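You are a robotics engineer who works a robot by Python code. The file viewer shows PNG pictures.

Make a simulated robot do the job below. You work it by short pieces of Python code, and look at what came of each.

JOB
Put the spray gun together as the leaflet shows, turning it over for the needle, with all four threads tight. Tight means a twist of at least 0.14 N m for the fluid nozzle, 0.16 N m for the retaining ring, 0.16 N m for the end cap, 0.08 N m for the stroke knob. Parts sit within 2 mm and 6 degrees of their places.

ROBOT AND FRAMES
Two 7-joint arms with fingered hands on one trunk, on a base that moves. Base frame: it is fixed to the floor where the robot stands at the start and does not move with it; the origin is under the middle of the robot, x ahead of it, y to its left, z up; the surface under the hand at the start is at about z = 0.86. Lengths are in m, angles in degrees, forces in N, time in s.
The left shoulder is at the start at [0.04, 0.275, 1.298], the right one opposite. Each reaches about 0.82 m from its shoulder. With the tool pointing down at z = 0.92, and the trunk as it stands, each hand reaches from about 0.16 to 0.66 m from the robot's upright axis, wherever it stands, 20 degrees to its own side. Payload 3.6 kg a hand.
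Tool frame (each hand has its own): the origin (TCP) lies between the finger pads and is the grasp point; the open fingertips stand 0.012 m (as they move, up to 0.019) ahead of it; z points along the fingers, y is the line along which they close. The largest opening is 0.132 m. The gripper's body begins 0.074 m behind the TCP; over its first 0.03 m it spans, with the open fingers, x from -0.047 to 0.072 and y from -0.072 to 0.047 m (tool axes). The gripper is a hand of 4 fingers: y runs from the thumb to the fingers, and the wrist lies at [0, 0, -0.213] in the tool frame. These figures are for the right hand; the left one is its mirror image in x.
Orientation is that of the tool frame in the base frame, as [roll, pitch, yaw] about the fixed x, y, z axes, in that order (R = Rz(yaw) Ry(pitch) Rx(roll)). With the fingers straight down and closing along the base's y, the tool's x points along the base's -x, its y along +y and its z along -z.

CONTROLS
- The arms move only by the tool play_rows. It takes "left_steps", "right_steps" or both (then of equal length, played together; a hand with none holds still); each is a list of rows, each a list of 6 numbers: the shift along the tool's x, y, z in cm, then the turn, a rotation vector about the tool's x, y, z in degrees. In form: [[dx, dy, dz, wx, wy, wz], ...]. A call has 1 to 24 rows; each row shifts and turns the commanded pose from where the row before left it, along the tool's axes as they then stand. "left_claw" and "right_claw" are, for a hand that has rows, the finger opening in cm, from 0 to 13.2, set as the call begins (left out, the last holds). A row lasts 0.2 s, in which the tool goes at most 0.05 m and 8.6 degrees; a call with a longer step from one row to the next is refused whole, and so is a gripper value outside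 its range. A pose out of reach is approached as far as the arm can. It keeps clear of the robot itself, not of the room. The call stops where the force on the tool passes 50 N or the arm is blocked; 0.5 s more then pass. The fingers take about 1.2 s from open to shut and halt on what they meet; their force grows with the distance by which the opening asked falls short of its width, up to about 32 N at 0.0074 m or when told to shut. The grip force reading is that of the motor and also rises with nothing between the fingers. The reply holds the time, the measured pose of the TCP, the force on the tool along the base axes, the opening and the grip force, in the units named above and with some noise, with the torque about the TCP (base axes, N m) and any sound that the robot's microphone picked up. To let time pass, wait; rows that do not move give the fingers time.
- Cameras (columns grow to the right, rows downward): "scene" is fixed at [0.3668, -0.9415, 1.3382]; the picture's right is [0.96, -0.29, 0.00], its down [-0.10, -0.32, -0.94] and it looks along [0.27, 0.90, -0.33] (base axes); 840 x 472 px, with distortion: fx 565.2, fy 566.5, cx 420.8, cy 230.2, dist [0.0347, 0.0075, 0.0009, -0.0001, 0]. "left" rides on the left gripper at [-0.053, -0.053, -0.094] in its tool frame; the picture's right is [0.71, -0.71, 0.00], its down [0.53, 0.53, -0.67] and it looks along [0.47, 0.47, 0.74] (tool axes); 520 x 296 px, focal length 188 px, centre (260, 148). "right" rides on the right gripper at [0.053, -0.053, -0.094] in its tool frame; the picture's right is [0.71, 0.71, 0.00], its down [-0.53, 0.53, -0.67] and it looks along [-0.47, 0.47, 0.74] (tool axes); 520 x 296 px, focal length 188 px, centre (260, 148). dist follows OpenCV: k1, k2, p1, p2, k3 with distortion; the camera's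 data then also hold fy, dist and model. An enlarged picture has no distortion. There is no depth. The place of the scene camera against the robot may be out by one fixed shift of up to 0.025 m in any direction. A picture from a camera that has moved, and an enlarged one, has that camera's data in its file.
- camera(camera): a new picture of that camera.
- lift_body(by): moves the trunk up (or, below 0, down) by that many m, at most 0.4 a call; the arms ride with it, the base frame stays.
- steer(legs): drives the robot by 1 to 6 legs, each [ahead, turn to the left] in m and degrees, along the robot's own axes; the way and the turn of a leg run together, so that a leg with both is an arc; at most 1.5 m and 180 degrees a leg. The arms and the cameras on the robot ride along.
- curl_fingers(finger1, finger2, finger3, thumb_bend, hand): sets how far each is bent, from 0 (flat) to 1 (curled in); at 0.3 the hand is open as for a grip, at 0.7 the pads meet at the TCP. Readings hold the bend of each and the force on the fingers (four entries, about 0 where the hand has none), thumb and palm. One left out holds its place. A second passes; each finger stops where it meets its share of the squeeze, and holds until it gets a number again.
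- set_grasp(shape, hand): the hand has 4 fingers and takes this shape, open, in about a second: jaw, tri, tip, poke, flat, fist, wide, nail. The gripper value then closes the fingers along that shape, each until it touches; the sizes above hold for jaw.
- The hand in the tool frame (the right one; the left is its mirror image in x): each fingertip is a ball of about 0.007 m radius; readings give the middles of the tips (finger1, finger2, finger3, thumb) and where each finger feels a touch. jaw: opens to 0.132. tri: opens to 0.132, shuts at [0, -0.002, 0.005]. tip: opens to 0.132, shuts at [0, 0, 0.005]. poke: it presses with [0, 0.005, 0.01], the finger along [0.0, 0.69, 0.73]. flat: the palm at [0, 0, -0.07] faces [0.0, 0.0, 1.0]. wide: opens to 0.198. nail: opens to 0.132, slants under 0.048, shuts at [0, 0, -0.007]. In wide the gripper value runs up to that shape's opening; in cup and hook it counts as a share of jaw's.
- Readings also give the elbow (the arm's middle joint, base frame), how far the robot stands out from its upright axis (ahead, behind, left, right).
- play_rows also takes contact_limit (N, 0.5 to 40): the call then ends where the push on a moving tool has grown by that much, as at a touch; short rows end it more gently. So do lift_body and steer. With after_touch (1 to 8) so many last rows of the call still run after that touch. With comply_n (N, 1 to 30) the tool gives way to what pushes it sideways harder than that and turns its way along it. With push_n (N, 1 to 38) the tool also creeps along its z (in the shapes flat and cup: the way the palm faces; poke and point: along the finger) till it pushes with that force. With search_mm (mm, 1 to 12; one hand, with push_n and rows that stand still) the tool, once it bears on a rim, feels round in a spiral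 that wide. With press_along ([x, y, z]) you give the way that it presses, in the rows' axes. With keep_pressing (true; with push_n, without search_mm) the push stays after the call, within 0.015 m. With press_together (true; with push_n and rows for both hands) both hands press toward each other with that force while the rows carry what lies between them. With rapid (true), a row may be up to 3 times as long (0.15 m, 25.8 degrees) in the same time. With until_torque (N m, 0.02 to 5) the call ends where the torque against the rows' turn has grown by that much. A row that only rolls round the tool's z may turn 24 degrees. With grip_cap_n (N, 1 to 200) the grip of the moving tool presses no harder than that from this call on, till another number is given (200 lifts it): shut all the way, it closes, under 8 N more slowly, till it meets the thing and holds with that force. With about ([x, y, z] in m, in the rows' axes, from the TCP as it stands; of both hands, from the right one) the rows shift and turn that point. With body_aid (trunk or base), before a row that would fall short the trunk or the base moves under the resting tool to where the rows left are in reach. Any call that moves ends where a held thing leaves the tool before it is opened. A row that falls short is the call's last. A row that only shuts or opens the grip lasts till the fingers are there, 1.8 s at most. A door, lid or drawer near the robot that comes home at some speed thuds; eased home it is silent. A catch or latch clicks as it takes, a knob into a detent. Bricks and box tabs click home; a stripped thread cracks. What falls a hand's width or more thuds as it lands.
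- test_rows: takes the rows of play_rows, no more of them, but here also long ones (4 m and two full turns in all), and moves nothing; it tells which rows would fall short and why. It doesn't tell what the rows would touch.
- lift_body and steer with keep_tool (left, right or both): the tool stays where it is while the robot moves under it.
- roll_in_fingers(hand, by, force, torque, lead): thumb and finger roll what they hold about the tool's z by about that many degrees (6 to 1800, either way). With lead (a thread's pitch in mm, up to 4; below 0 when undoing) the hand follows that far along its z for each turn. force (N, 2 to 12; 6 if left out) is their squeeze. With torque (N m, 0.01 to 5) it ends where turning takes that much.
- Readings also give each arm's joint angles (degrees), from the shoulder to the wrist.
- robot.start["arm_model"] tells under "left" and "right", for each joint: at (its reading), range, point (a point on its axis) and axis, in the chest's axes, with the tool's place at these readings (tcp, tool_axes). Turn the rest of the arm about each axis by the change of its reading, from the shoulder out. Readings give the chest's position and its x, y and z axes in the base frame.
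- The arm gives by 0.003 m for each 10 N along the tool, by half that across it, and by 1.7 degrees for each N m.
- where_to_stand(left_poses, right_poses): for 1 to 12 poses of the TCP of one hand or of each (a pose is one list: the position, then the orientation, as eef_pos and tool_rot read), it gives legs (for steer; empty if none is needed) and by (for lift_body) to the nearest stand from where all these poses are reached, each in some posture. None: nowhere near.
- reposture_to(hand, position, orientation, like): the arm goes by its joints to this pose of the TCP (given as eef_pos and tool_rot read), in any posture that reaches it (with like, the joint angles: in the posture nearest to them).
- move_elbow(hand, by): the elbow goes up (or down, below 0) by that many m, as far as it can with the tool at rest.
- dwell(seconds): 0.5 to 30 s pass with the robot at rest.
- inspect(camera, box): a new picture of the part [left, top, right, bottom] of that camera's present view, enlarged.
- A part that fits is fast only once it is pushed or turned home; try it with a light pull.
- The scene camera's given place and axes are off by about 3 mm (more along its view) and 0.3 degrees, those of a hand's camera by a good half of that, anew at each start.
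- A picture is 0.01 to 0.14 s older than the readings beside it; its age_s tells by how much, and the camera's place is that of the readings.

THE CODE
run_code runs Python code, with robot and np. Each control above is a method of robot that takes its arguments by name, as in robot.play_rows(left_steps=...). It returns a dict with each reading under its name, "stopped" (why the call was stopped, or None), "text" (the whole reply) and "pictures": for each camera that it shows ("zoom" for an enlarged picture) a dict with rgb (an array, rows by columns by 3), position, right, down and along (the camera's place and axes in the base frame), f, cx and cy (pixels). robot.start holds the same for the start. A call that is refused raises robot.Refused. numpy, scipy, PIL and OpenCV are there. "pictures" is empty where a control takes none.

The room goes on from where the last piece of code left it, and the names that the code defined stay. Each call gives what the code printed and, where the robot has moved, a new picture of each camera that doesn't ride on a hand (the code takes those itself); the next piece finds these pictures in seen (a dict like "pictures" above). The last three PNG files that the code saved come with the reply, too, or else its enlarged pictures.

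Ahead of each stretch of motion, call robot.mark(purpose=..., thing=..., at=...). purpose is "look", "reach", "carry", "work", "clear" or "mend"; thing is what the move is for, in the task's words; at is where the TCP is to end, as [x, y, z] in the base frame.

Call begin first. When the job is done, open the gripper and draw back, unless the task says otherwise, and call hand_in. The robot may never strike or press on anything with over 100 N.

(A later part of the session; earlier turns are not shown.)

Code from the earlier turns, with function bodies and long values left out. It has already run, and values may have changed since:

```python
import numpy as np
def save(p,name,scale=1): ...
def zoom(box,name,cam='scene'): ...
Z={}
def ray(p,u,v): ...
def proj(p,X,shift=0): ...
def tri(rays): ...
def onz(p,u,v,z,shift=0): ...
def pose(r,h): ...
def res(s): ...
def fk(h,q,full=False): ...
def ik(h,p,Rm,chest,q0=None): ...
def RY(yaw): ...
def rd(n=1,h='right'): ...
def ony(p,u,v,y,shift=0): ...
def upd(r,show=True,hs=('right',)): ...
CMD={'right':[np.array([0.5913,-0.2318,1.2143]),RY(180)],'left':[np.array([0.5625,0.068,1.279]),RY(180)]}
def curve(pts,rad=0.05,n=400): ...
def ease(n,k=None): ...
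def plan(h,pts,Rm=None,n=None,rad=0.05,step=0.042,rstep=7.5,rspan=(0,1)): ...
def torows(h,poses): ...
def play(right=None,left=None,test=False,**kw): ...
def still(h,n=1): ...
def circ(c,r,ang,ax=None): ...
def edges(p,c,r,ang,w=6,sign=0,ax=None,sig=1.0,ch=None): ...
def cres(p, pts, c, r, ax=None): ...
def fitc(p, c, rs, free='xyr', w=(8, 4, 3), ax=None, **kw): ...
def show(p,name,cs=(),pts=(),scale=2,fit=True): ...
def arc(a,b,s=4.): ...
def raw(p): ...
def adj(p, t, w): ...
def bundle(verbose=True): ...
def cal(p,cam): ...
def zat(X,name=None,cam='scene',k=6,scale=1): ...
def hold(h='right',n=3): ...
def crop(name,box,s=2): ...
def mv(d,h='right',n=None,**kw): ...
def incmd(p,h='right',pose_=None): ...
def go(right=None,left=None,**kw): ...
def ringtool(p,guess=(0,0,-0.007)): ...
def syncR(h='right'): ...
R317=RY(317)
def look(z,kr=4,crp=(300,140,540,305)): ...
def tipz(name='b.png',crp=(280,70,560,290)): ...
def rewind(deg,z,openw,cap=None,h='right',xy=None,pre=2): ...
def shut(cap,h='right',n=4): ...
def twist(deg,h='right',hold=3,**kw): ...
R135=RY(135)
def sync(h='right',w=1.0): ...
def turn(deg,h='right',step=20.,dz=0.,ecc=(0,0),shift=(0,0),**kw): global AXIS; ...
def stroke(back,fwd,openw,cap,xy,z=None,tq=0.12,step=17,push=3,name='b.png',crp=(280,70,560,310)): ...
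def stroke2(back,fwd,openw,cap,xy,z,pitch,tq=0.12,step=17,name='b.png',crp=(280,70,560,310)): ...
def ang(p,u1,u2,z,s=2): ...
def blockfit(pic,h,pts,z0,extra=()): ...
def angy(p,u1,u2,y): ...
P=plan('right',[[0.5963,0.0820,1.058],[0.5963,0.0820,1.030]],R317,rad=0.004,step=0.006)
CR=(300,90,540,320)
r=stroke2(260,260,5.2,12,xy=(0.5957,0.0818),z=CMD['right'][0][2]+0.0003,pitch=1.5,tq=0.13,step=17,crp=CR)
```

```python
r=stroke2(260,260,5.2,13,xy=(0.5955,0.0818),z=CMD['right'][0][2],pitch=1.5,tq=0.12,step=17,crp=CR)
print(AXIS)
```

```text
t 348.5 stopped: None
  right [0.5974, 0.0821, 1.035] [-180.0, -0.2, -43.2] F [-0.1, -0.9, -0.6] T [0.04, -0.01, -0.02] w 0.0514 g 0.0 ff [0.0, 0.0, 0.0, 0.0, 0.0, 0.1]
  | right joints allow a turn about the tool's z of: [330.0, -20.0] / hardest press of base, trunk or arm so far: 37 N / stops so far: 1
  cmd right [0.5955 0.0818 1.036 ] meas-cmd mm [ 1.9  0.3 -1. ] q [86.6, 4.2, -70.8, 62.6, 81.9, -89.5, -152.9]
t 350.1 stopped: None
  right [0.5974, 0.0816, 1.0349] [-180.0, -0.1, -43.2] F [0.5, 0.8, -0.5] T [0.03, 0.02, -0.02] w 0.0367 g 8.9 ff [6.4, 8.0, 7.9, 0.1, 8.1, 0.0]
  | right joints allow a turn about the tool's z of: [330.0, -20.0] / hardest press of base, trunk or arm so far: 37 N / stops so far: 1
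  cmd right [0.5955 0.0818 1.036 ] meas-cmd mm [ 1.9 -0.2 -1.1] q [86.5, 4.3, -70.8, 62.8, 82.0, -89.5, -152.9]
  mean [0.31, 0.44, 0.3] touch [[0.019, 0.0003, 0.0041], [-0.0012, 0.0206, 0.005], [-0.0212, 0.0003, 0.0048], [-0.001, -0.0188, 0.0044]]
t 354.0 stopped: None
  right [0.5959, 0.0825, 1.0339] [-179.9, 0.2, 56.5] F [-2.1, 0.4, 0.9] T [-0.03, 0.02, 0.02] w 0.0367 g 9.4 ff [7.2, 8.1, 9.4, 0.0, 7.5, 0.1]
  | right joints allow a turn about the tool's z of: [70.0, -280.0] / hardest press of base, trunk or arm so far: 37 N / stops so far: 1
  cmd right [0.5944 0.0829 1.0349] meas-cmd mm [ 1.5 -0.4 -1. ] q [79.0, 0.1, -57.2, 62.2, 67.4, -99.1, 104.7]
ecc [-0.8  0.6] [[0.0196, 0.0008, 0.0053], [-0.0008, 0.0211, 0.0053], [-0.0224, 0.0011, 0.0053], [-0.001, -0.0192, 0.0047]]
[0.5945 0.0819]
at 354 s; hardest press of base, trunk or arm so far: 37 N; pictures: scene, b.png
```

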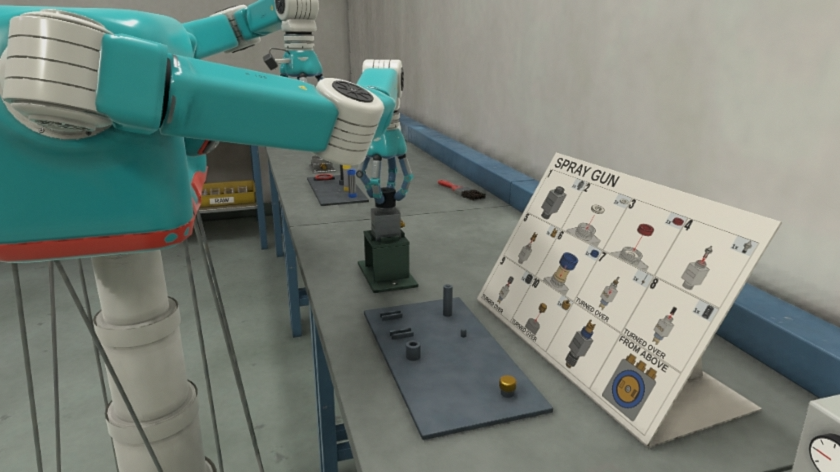

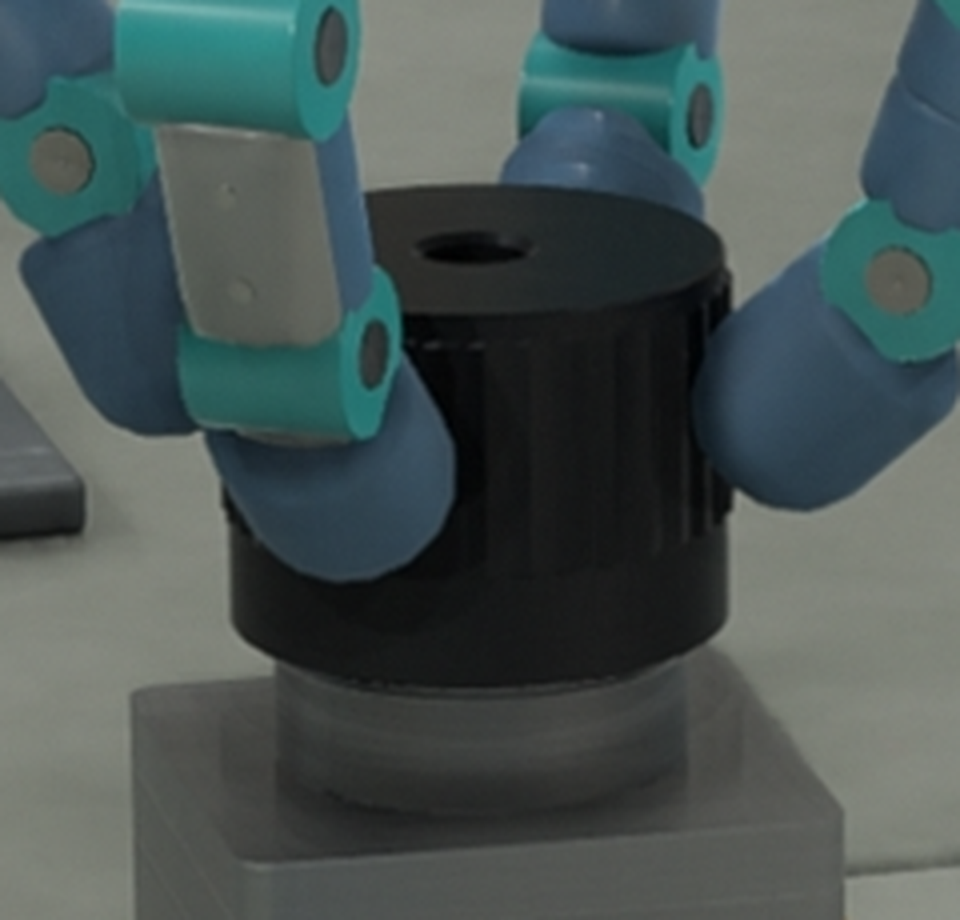

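```python
r=stroke2(260,260,5.2,15,xy=(0.5955,0.0818),z=CMD['right'][0][2],pitch=1.5,tq=0.12,step=13.5,crp=CR)
print(AXIS)
```

```text
t 358.3 stopped: None
  right [0.5965, 0.0806, 1.0326] [179.8, -0.1, -43.0] F [0.1, -0.6, 0.4] T [0.01, 0.0, 0.01] w 0.0518 g 0.0 ff [0.1, 0.0, 0.0, 0.1, 0.0, 0.1]
  | right joints allow a turn about the tool's z of: [330.0, -20.0] / hardest press of base, trunk or arm so far: 37 N / stops so far: 1
  cmd right [0.5955 0.0818 1.0349] meas-cmd mm [ 1.  -1.2 -2.3] q [87.8, 4.7, -71.8, 62.8, 83.8, -89.2, -152.9]
t 359.8 stopped: None
  right [0.5962, 0.081, 1.0324] [179.8, -0.1, -43.1] F [-0.9, 0.1, 0.2] T [0.0, 0.04, -0.02] w 0.0351 g 10.3 ff [8.9, 10.0, 10.1, 0.0, 9.5, 0.0]
  | right joints allow a turn about the tool's z of: [330.0, -20.0] / hardest press of base, trunk or arm so far: 37 N / stops so far: 1
  cmd right [0.5955 0.0818 1.0349] meas-cmd mm [ 0.7 -0.8 -2.5] q [87.8, 4.7, -71.7, 62.8, 83.8, -89.2, -152.7]
  mean [-0.33, -0.04, -0.06] touch [[0.0191, 0.0002, 0.0045], [-0.0005, 0.0208, 0.0051], [-0.0208, -0.0001, 0.0054], [-0.0003, -0.0189, 0.0051]]
t 364.6 stopped: None
  right [0.5952, 0.0822, 1.032] [-180.0, 0.0, 56.9] F [-2.4, -0.8, -0.1] T [-0.04, 0.02, 0.03] w 0.0351 g 15.1 ff [12.1, 14.0, 14.6, 0.0, 13.7, 0.1]
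  | right joints allow a turn about the tool's z of: [70.0, -280.0] / hardest press of base, trunk or arm so far: 37 N / stops so far: 1
  cmd right [0.5944 0.0826 1.0338] meas-cmd mm [ 0.8 -0.4 -1.8] q [79.3, 0.5, -57.5, 62.7, 67.8, -99.1, 104.9]
ecc [-0.6  0.7] [[0.0193, -0.0001, 0.004], [-0.0008, 0.0211, 0.0044], [-0.0202, -0.0003, 0.0042], [-0.0004, -0.0188, 0.0042]]
[0.5946 0.0817]
at 365 s; hardest press of base, trunk or arm so far: 37 N; pictures: scene, b.png
```

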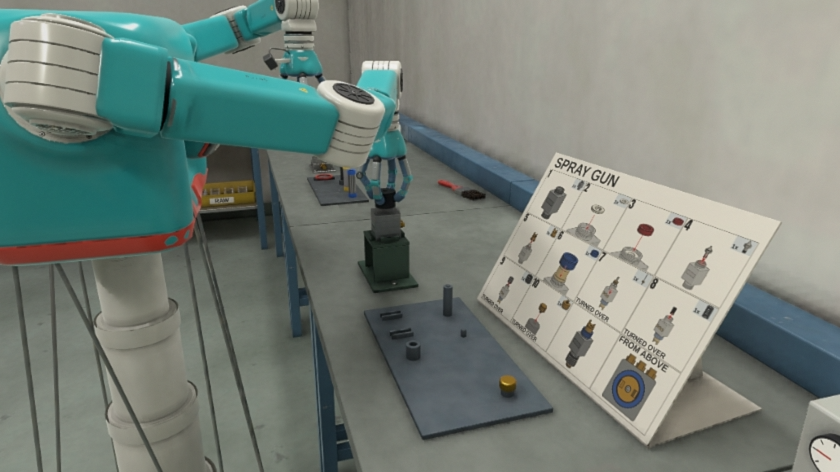

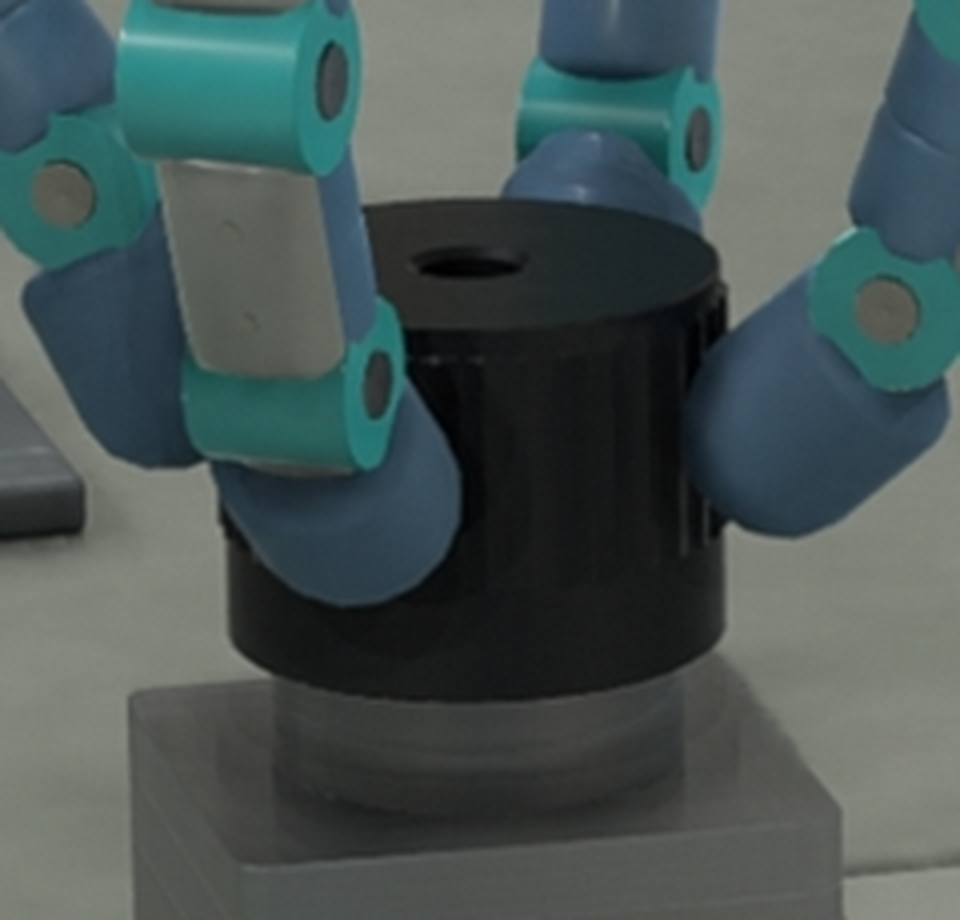

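```python
r=stroke2(260,260,5.2,15,xy=(0.5957,0.0818),z=CMD['right'][0][2]+0.0004,pitch=1.5,tq=0.12,step=13.5,crp=CR)
print(AXIS)
```

```text
t 368.9 stopped: None
  right [0.598, 0.0823, 1.0317] [179.9, 0.2, -42.9] F [0.0, 0.4, 0.2] T [-0.04, -0.03, 0.02] w 0.0512 g 0.0 ff [0.1, 0.1, 0.0, 0.0, 0.1, 0.0]
  | right joints allow a turn about the tool's z of: [330.0, -20.0] / hardest press of base, trunk or arm so far: 37 N / stops so far: 1
  cmd right [0.5957 0.0818 1.0342] meas-cmd mm [ 2.3  0.5 -2.5] q [86.0, 4.0, -70.2, 62.2, 81.4, -89.7, -153.6]
t 370.4 stopped: None
  right [0.5981, 0.0823, 1.0313] [179.8, 0.1, -43.1] F [-0.3, 0.4, -0.2] T [0.03, 0.04, 0.03] w 0.0358 g 10.6 ff [9.2, 11.3, 11.1, 0.0, 8.4, 0.0]
  | right joints allow a turn about the tool's z of: [330.0, -20.0] / hardest press of base, trunk or arm so far: 37 N / stops so far: 1
  cmd right [0.5957 0.0818 1.0342] meas-cmd mm [ 2.4  0.5 -2.9] q [86.0, 3.9, -70.2, 62.1, 81.4, -89.7, -153.4]
  mean [-0.31, 0.33, 0.22] touch [[0.0191, 0.0009, 0.0052], [-0.0012, 0.0213, 0.0057], [-0.021, 0.0013, 0.0042], [0.0002, -0.0178, 0.0038]]
t 375.1 stopped: None
  right [0.5951, 0.0823, 1.0312] [-180.0, -0.2, 57.0] F [-1.6, -0.2, 0.6] T [-0.02, 0.04, 0.03] w 0.035 g 15.2 ff [9.9, 12.4, 12.8, 0.0, 8.9, 0.0]
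  | right joints allow a turn about the tool's z of: [70.0, -280.0] / hardest press of base, trunk or arm so far: 37 N / stops so far: 1
  cmd right [0.5937 0.0826 1.0332] meas-cmd mm [ 1.4 -0.3 -2. ] q [79.1, 0.6, -58.4, 62.9, 68.2, -98.1, 105.1]
ecc [-0.7  1.2] [[0.0184, 0.0008, 0.0053], [-0.0016, 0.0225, 0.0051], [-0.0205, 0.0014, 0.0048], [0.0006, -0.0183, 0.0054]]
[0.5944 0.0814]
at 375 s; hardest press of base, trunk or arm so far: 37 N; pictures: scene, b.png
```

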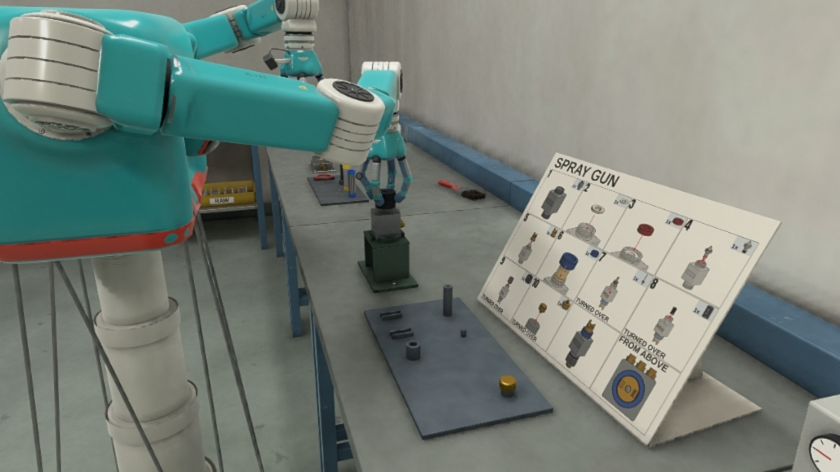

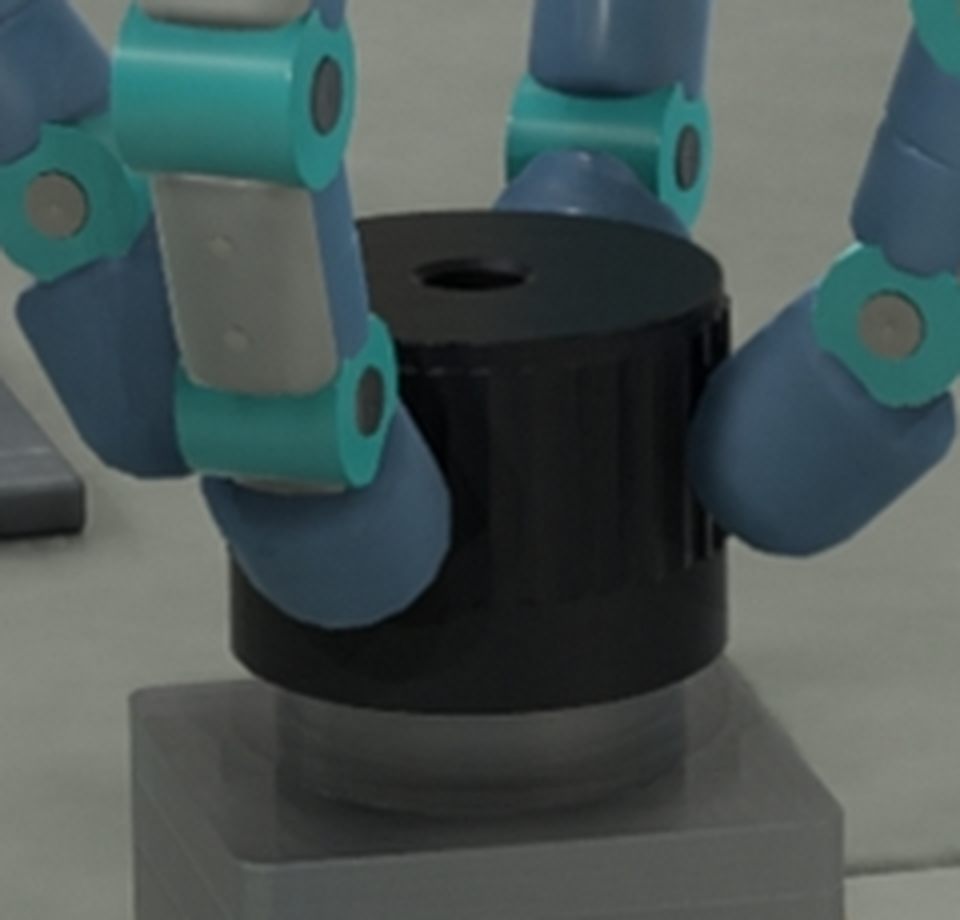

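```python
r=stroke2(260,260,5.2,15,xy=(0.5957,0.0818),z=CMD['right'][0][2]+0.0004,pitch=1.5,tq=0.12,step=13.5,crp=CR)
print(AXIS)
```

```text
t 379.3 stopped: None
  right [0.5966, 0.0816, 1.0308] [179.8, -0.3, -42.9] F [-0.9, -0.5, 0.1] T [-0.03, 0.01, -0.04] w 0.0521 g 0.0 ff [0.1, 0.1, 0.0, 0.0, 0.0, 0.1]
  | right joints allow a turn about the tool's z of: [330.0, -20.0] / hardest press of base, trunk or arm so far: 37 N / stops so far: 1
  cmd right [0.5957 0.0818 1.0336] meas-cmd mm [ 0.9 -0.2 -2.8] q [87.6, 4.4, -71.7, 62.5, 83.4, -89.1, -153.0]
t 380.9 stopped: None
  right [0.5973, 0.0804, 1.0311] [179.8, -0.2, -43.3] F [-0.6, -0.4, 0.3] T [-0.01, 0.01, -0.04] w 0.0368 g 10.8 ff [10.4, 11.1, 10.0, 0.0, 9.7, 0.0]
  | right joints allow a turn about the tool's z of: [330.0, -20.0] / hardest press of base, trunk or arm so far: 37 N / stops so far: 1
  cmd right [0.5957 0.0818 1.0336] meas-cmd mm [ 1.6 -1.4 -2.5] q [87.5, 4.4, -71.7, 62.5, 83.4, -89.1, -152.7]
  mean [-0.38, -0.48, 0.1] touch [[0.0193, 0.0001, 0.0055], [-0.0005, 0.021, 0.0043], [-0.0217, 0.0, 0.0048], [0.0002, -0.0189, 0.0039]]
t 385.6 stopped: None
  right [0.5963, 0.0836, 1.0288] [-180.0, 0.1, 57.1] F [-2.0, -0.8, 1.5] T [0.0, -0.02, 0.06] w 0.0362 g 15.3 ff [10.4, 11.0, 11.5, 0.0, 10.3, 0.1]
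  | right joints allow a turn about the tool's z of: [70.0, -280.0] / hardest press of base, trunk or arm so far: 37 N / stops so far: 1
  cmd right [0.5944 0.0829 1.0325] meas-cmd mm [ 1.9  0.7 -3.7] q [78.8, 0.2, -58.2, 62.2, 67.6, -98.2, 104.5]
ecc [-0.8  0.7] [[0.0189, -0.0003, 0.0051], [-0.0008, 0.0211, 0.0055], [-0.0212, -0.0002, 0.0047], [0.0002, -0.0182, 0.0042]]
[0.5946 0.0818]
at 386 s; hardest press of base, trunk or arm so far: 37 N; pictures: scene, b.png
```

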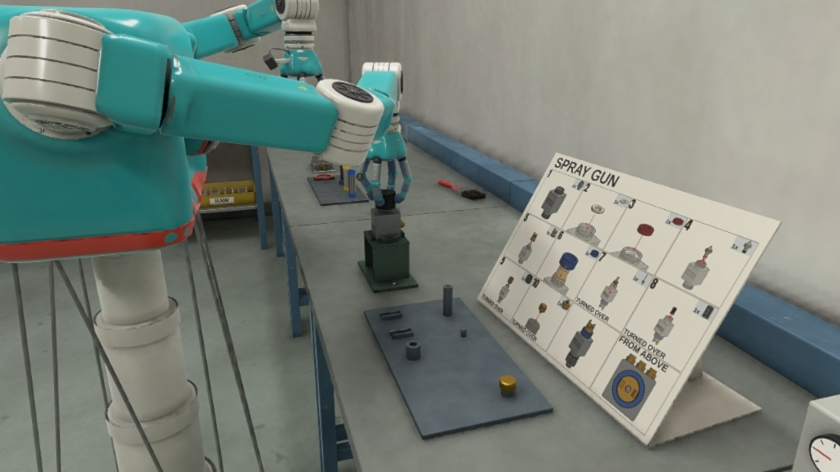

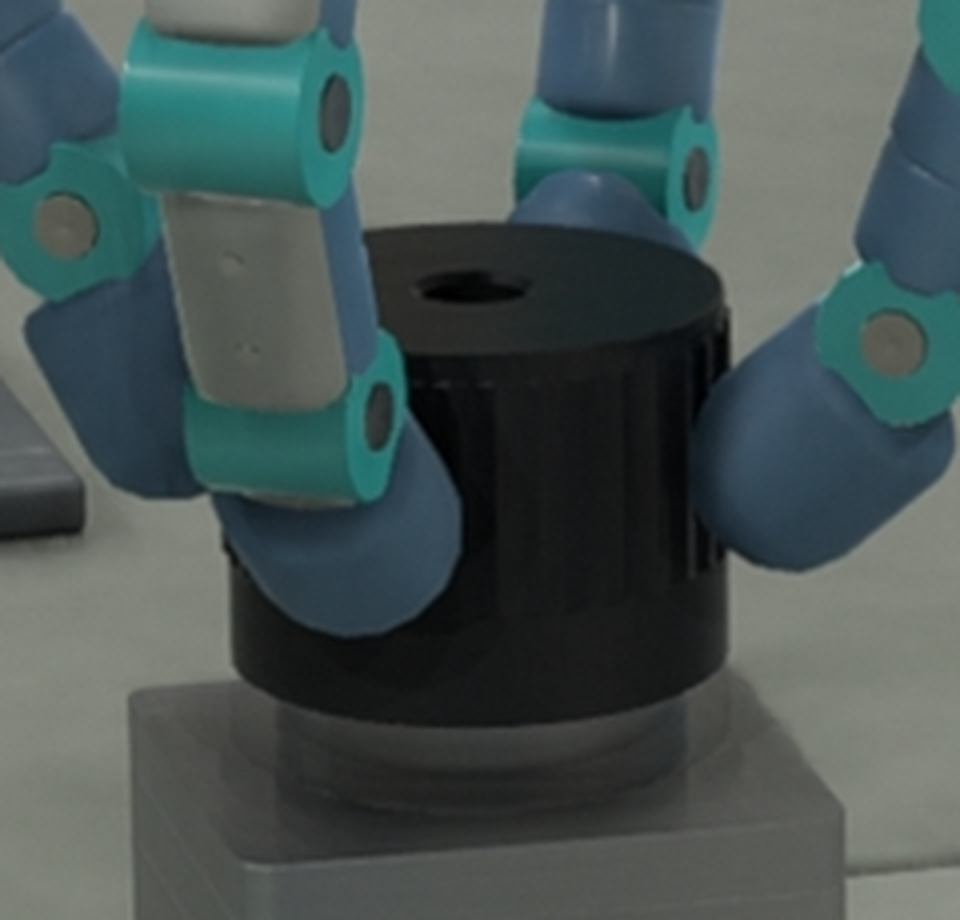

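```python
r=stroke2(260,260,5.2,15,xy=(0.5957,0.0818),z=CMD['right'][0][2]+0.0008,pitch=1.5,tq=0.12,step=13.5,crp=CR)
print(AXIS)
```

```text
t 389.8 stopped: None
  right [0.596, 0.0825, 1.0286] [180.0, 0.1, -42.8] F [-0.2, -0.3, -0.5] T [-0.02, -0.01, -0.01] w 0.0526 g 0.0 ff [0.0, 0.1, 0.1, 0.1, 0.1, 0.1]
  | right joints allow a turn about the tool's z of: [330.0, -10.0] / hardest press of base, trunk or arm so far: 37 N / stops so far: 1
  cmd right [0.5957 0.0818 1.0333] meas-cmd mm [ 0.3  0.7 -4.7] q [87.3, 4.4, -72.1, 62.4, 83.5, -88.5, -153.4]
t 391.4 stopped: None
  right [0.5978, 0.0828, 1.0286] [180.0, 0.1, -42.9] F [0.8, -0.2, 0.4] T [-0.02, -0.01, 0.03] w 0.037 g 14.5 ff [11.7, 12.3, 12.0, 0.0, 9.4, 0.0]
  | right joints allow a turn about the tool's z of: [330.0, -10.0] / hardest press of base, trunk or arm so far: 37 N / stops so far: 1
  cmd right [0.5957 0.0818 1.0333] meas-cmd mm [ 2.1  1.  -4.7] q [87.3, 4.4, -72.1, 62.3, 83.4, -88.5, -153.2]
  mean [-0.33, -0.08, 0.26] touch [[0.0193, 0.001, 0.0047], [-0.0007, 0.023, 0.0046], [-0.0204, 0.001, 0.0049], [-0.0001, -0.0183, 0.0039]]
t 394.6 stopped: stopped in row 13 (right hand): the torque grew by the amount asked; the commanded pose is now the measured one
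  right [0.5942, 0.0786, 1.0289] [-180.0, -0.3, 165.3] F [-3.1, -2.3, 1.5] T [-0.02, 0.03, 0.01] w 0.0366 g 15.6 ff [14.6, 14.0, 13.8, 0.1, 12.7, 0.0]
  | right joints allow a turn about the tool's z of: [180.0, -170.0] / hardest press of base, trunk or arm so far: 37 N / stops so far: 1 / stopped in row 13 (right hand): the torque grew by the amount asked; the commanded pose is now the measured one
  cmd right [0.5942 0.0786 1.0289] meas-cmd mm [0. 0. 0.] q [82.7, 3.4, -65.4, 63.6, 76.1, -93.3, -1.8]
ecc [-0.4  1.6] [[0.0193, 0.0002, 0.0047], [-0.0014, 0.0213, 0.0049], [-0.0216, 0.0014, 0.0051], [0.0001, -0.0175, 0.0038]]
[0.5943 0.0809]
at 395 s; hardest press of base, trunk or arm so far: 37 N; pictures: scene, b.png
```

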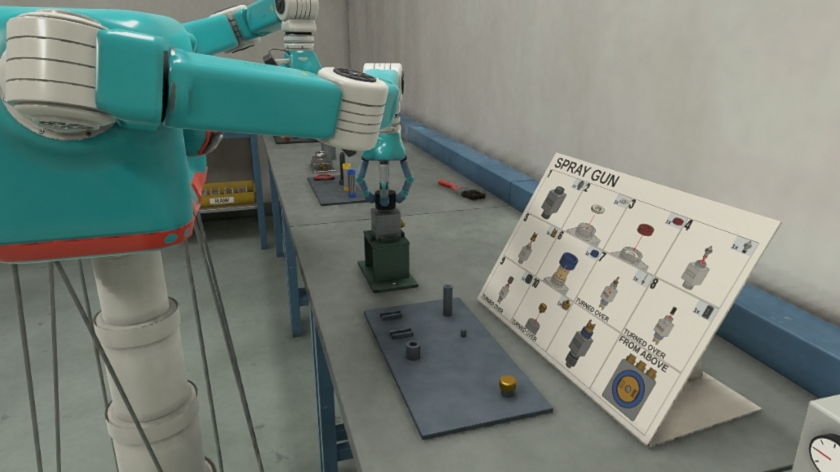

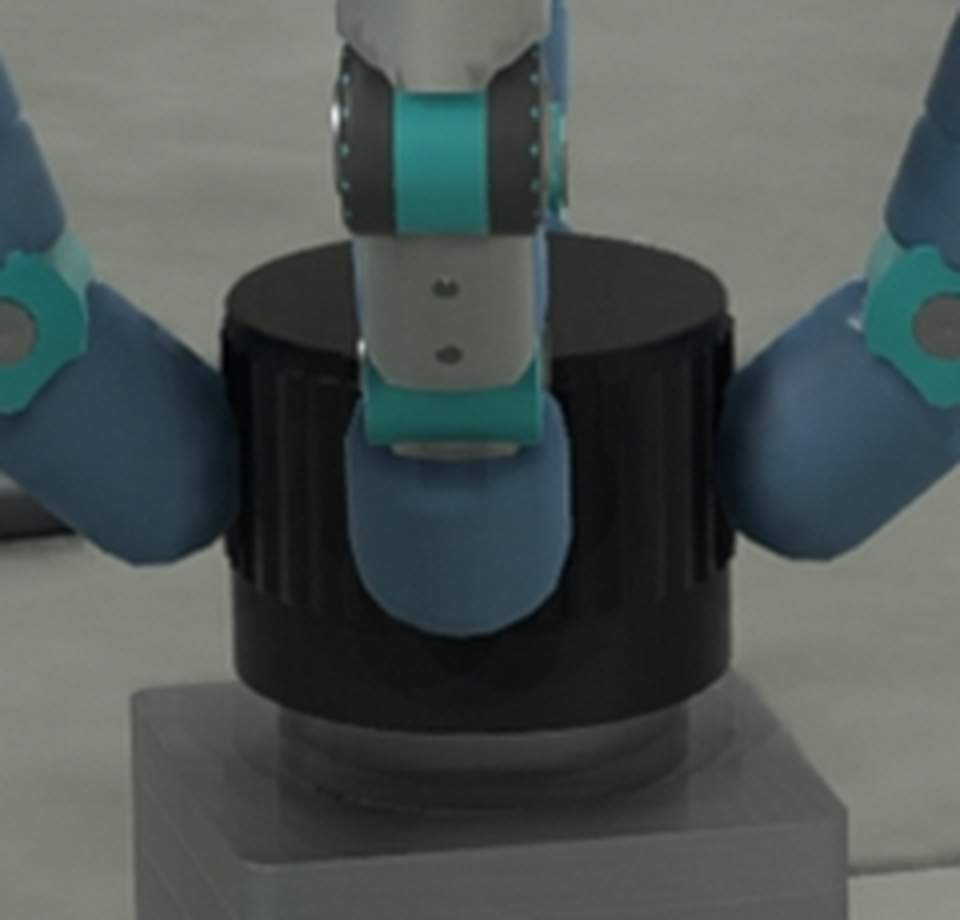

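```python
r=twist(6,hold=4)
pb=tipz('b.png',crp=(300,130,540,400))
```

```text
t 396.9 stopped: None
  right [0.5937, 0.0789, 1.0291] [179.9, -0.1, 160.0] F [-1.8, -0.7, 0.5] T [0.02, 0.0, 0.17] w 0.0363 g 15.5 ff [13.5, 14.3, 14.0, 0.1, 11.8, 0.0]
  | right joints allow a turn about the tool's z of: [170.0, -170.0] / hardest press of base, trunk or arm so far: 37 N / stops so far: 1
  cmd right [0.5935 0.0794 1.0289] meas-cmd mm [ 0.2 -0.5  0.2] q [82.4, 3.4, -65.1, 64.1, 75.4, -93.6, 3.8]
[('right_mean force', [-2.39, -0.64, -0.15]), ('right_touch', [[0.0189, 0.0012, 0.0052], [-0.0008, 0.0225, 0.0045], [-0.0211, 0.001, 0.0057], [-0.0003, -0.0188, 0.0041]])]
at 397 s; hardest press of base, trunk or arm so far: 37 N; pictures: scene, b.png
```

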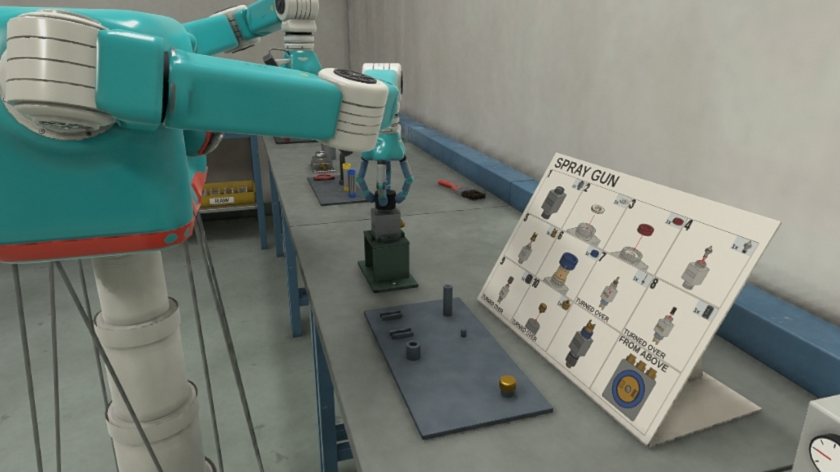

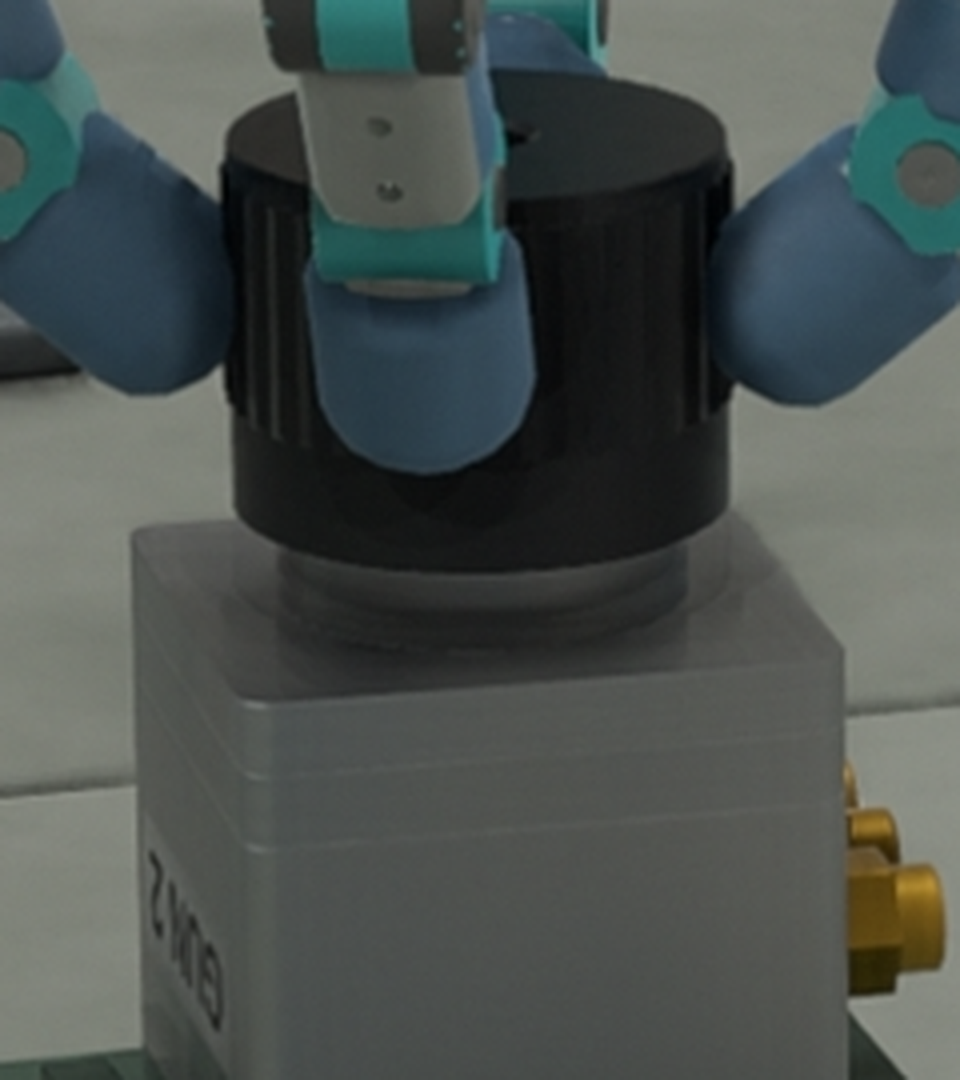

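```python
r=twist(4,hold=4)
pb=tipz('b.png',crp=(300,130,540,400))
```

```text
t 399.0 stopped: None
  right [0.5937, 0.079, 1.0289] [179.8, -0.1, 155.9] F [-2.1, -1.1, 1.9] T [0.01, 0.02, 0.22] w 0.0363 g 14.2 ff [13.3, 14.8, 13.9, 0.0, 11.7, 0.0]
  | right joints allow a turn about the tool's z of: [170.0, -180.0] / hardest press of base, trunk or arm so far: 37 N / stops so far: 1
  cmd right [0.5935 0.0794 1.0291] meas-cmd mm [ 0.2 -0.4 -0.2] q [82.1, 3.3, -64.7, 63.9, 75.2, -93.8, 7.7]
[('right_mean force', [-2.39, -0.22, 1.68]), ('right_touch', [[0.0186, 0.0008, 0.0052], [-0.0012, 0.0229, 0.0055], [-0.0213, 0.0017, 0.0032], [-0.0009, -0.0183, 0.0044]])]
at 399 s; hardest press of base, trunk or arm so far: 37 N; pictures: scene, b.png
```

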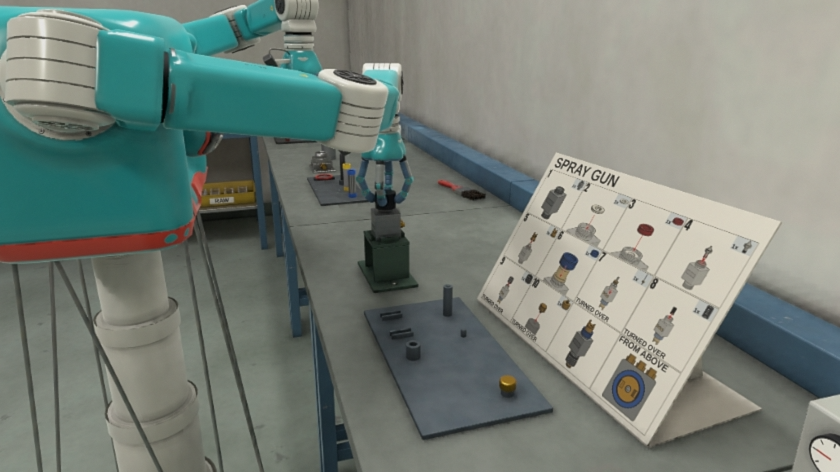

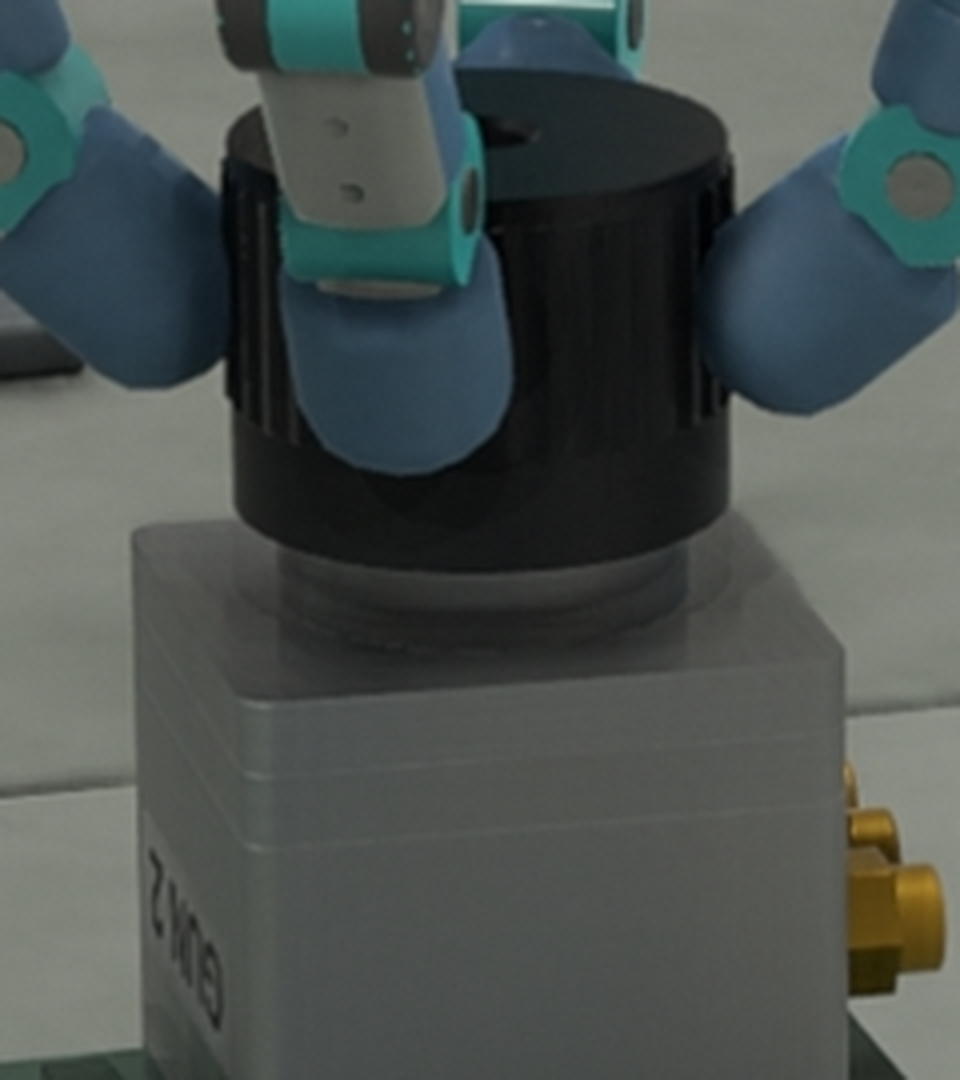

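```python
r=twist(3,hold=3)
pk=zat([0.657,-0.362,0.885],'a.png')
```

```text
t 400.9 stopped: None
  right [0.5932, 0.0786, 1.0288] [179.9, -0.2, 153.0] F [-2.7, -0.5, 3.3] T [0.03, 0.0, 0.21] w 0.0365 g 15.0 ff [13.5, 14.6, 14.2, 0.0, 10.7, 0.0]
  | right joints allow a turn about the tool's z of: [170.0, -180.0] / hardest press of base, trunk or arm so far: 37 N / stops so far: 1
  cmd right [0.5935 0.0794 1.0289] meas-cmd mm [-0.3 -0.8 -0.1] q [82.0, 3.2, -64.4, 63.8, 75.0, -93.9, 10.6]
[('right_mean force', [-2.67, 0.2, 1.54]), ('right_touch', [[0.0186, 0.0012, 0.0045], [-0.0005, 0.0215, 0.0054], [-0.021, 0.0008, 0.0042], [-0.0008, -0.0186, 0.0049]])]
at 401 s; hardest press of base, trunk or arm so far: 37 N; pictures: scene, a.png
```

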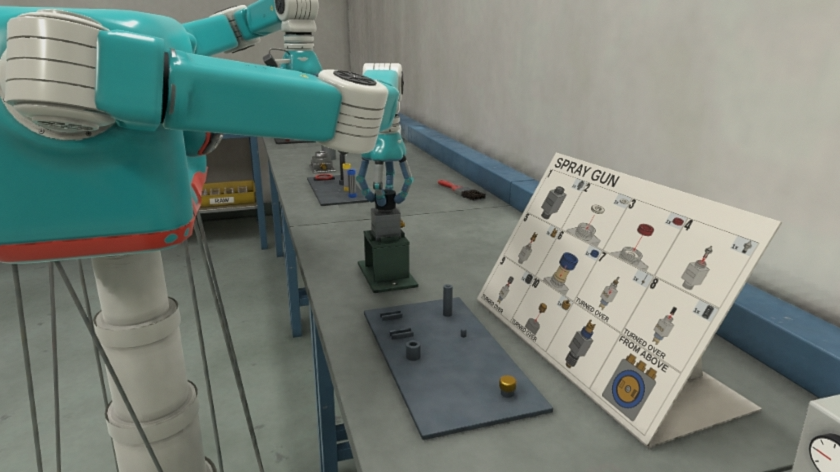

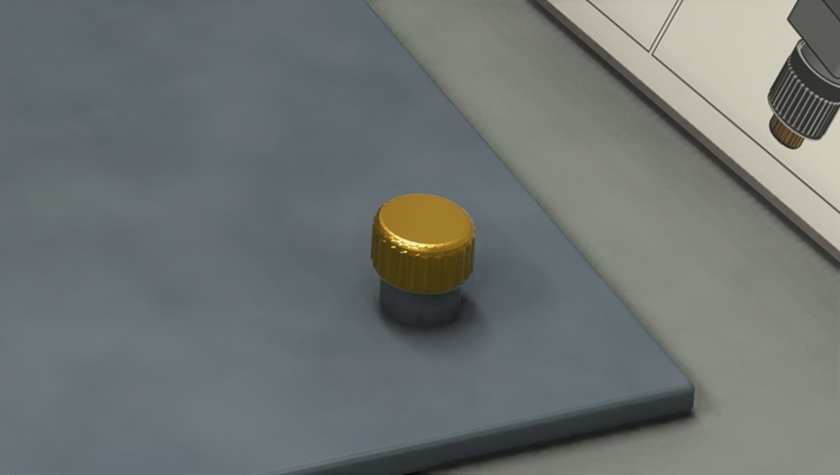

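```python
r=twist(8,hold=3)
pb=tipz('b.png',crp=(300,130,540,400))
```

```text
t 403.2 stopped: None
  right [0.5934, 0.0789, 1.029] [179.9, -0.2, 145.1] F [-3.2, 0.1, 2.6] T [0.01, 0.05, 0.22] w 0.0365 g 14.6 ff [12.9, 15.1, 14.0, 0.0, 10.7, 0.0]
  | right joints allow a turn about the tool's z of: [160.0, -190.0] / hardest press of base, trunk or arm so far: 37 N / stops so far: 1
  cmd right [0.5935 0.0794 1.0288] meas-cmd mm [-0.1 -0.5  0.2] q [81.6, 2.9, -63.8, 63.7, 74.2, -94.3, 18.2]
[('right_mean force', [-3.41, -0.12, 1.49]), ('right_touch', [[0.0185, 0.0008, 0.0044], [-0.0007, 0.0219, 0.0048], [-0.0205, 0.0012, 0.0037], [-0.0012, -0.0179, 0.0041]])]
at 403 s; hardest press of base, trunk or arm so far: 37 N; pictures: scene, b.png
```

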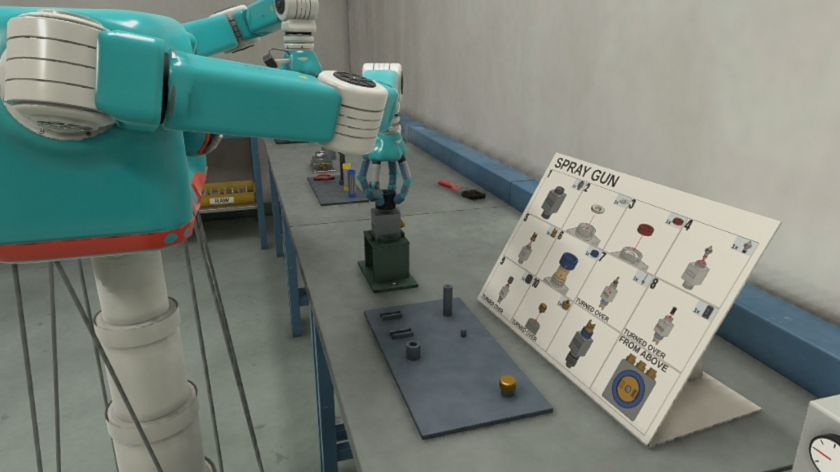

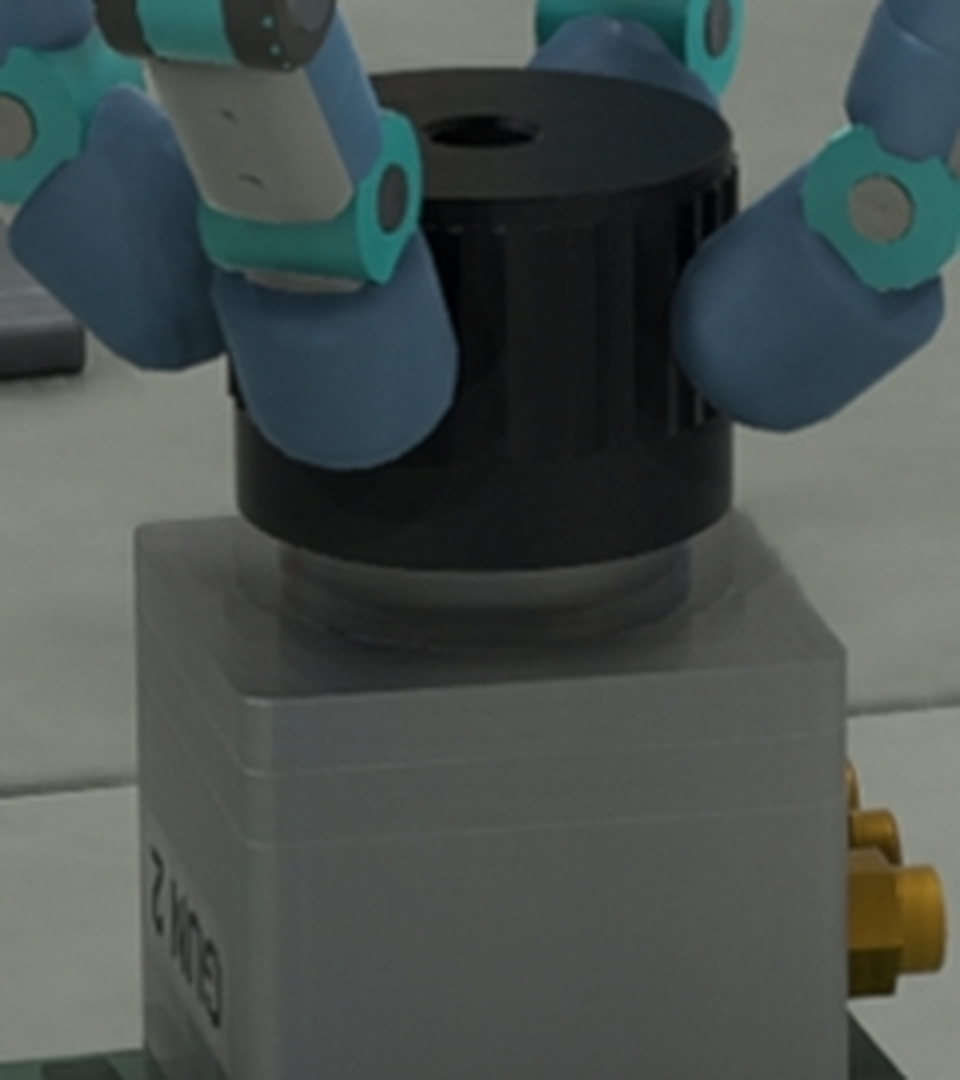

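```python
r=twist(14,hold=3)
pb=tipz('b.png',crp=(300,130,540,400))
```

```text
t 406.1 stopped: None
  right [0.5943, 0.0807, 1.027] [-179.9, -0.3, 131.3] F [-2.0, 2.8, 1.7] T [0.08, 0.03, 0.32] w 0.0364 g 15.3 ff [13.4, 15.3, 13.9, 0.0, 9.3, 0.0]
  | right joints allow a turn about the tool's z of: [140.0, -200.0] / hardest press of base, trunk or arm so far: 37 N / stops so far: 1
  cmd right [0.5935 0.0794 1.029 ] meas-cmd mm [ 0.8  1.3 -2. ] q [81.0, 2.5, -62.7, 63.7, 73.0, -95.2, 31.9]
[('right_mean force', [-2.94, 2.47, 1.16]), ('right_touch', [[0.019, 0.0014, 0.005], [-0.0008, 0.0222, 0.0055], [-0.0204, 0.0011, 0.0039], [-0.0011, -0.0183, 0.004]])]
at 406 s; hardest press of base, trunk or arm so far: 37 N; pictures: scene, b.png
```

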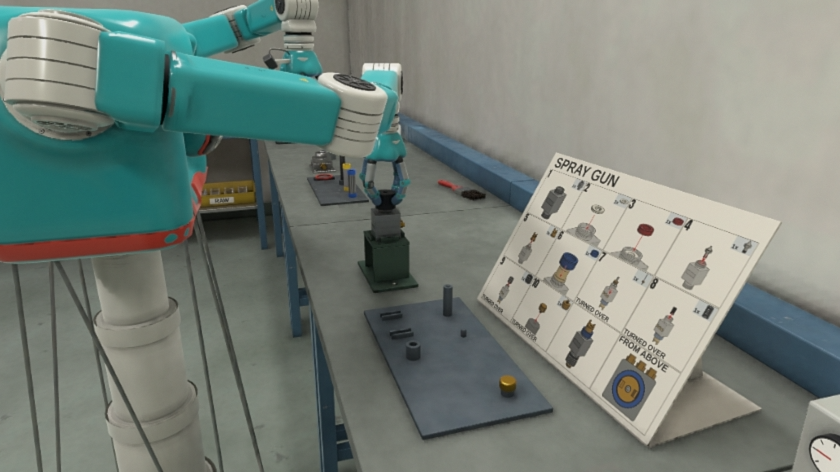

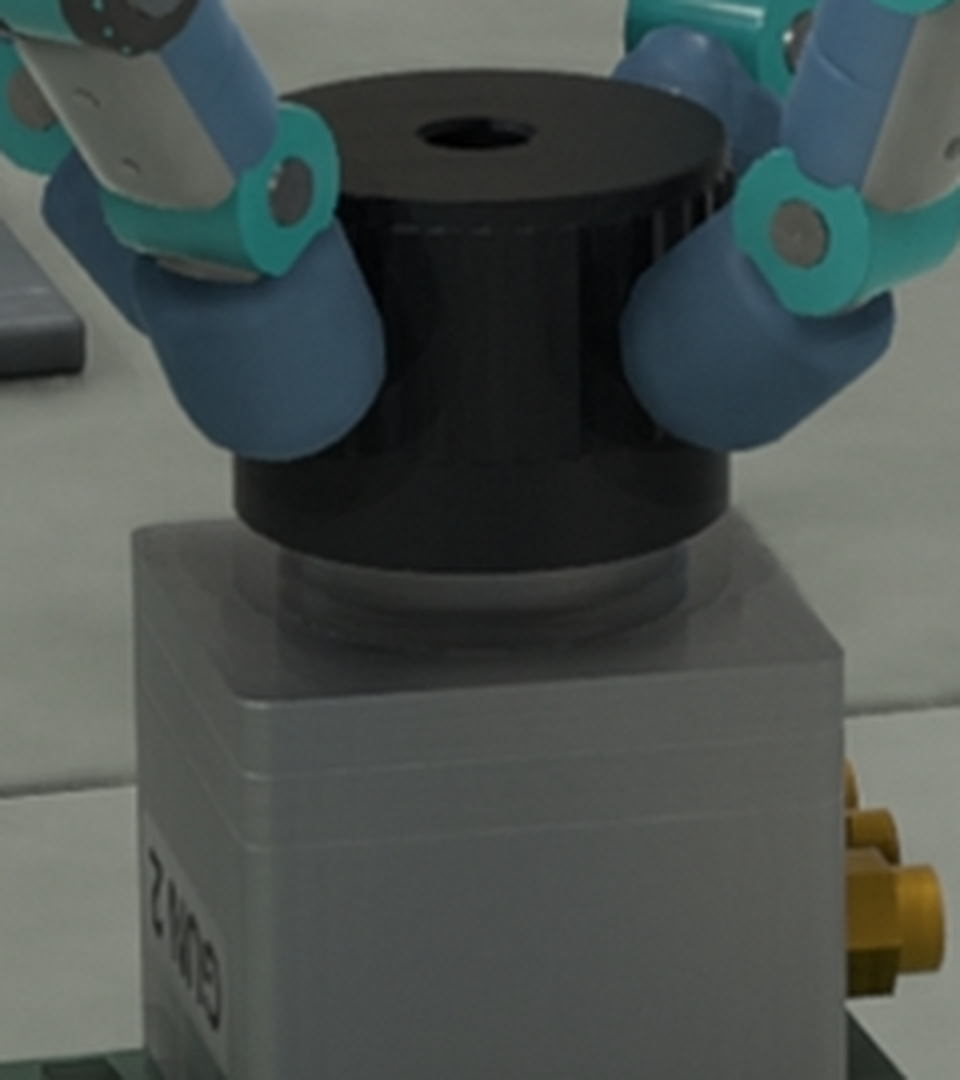

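```python
robot.mark(purpose='clear',thing='end cap',at=[0.594,0.080,1.065])
P=still('right',2)+plan('right',[0.5940,0.0800,1.066],R135,n=3)
r=go(right=P,right_claw=5.4,grip_cap_n=200)
pa=zat([0.5957,0.0812,1.03],'a.png','right',k=5,scale=2)
pb=tipz('b.png',crp=(300,130,540,400))
Z['caphole_r']=incmd(pa);Z['caphole_s']=pb
B=onz(pk,420.5,302,0.868);print('base',B)
for z in (0.886,0.888,0.890,0.892): print(z,proj(pk,[B[0],B[1],z]),onz(pk,424,219,z))
print('scale px/mm',pk['f']/np.dot(B-pk['position'],pk['along'])/1000)
```

```text
t 408.3 stopped: None
  right [0.5958, 0.0796, 1.0687] [179.9, 0.3, 134.1] F [0.2, 0.5, -0.5] T [0.02, 0.01, 0.0] w 0.0544 g 0.1 ff [0.1, 0.1, 0.0, 0.0, 0.0, 0.0]
  | right joints allow a turn about the tool's z of: [150.0, -200.0] / hardest press of base, trunk or arm so far: 37 N / stops so far: 1
  cmd right [0.594 0.08  1.066] meas-cmd mm [ 1.8 -0.4  2.7] q [84.6, 3.5, -60.1, 64.7, 74.9, -98.8, 29.8]
base [ 0.6581 -0.3619  0.868 ]
0.886 [424.797  233.7301] [ 0.6603 -0.3567  0.886 ]
0.888 [425.2585 226.0868] [ 0.659  -0.3593  0.888 ]
0.89 [425.7208 218.4299] [ 0.6577 -0.362   0.89  ]
0.892 [426.1839 210.7595] [ 0.6563 -0.3646  0.892 ]
scale px/mm 4.4439292767701
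at 408 s; hardest press of base, trunk or arm so far: 37 N; pictures: scene, a.png, b.png
```

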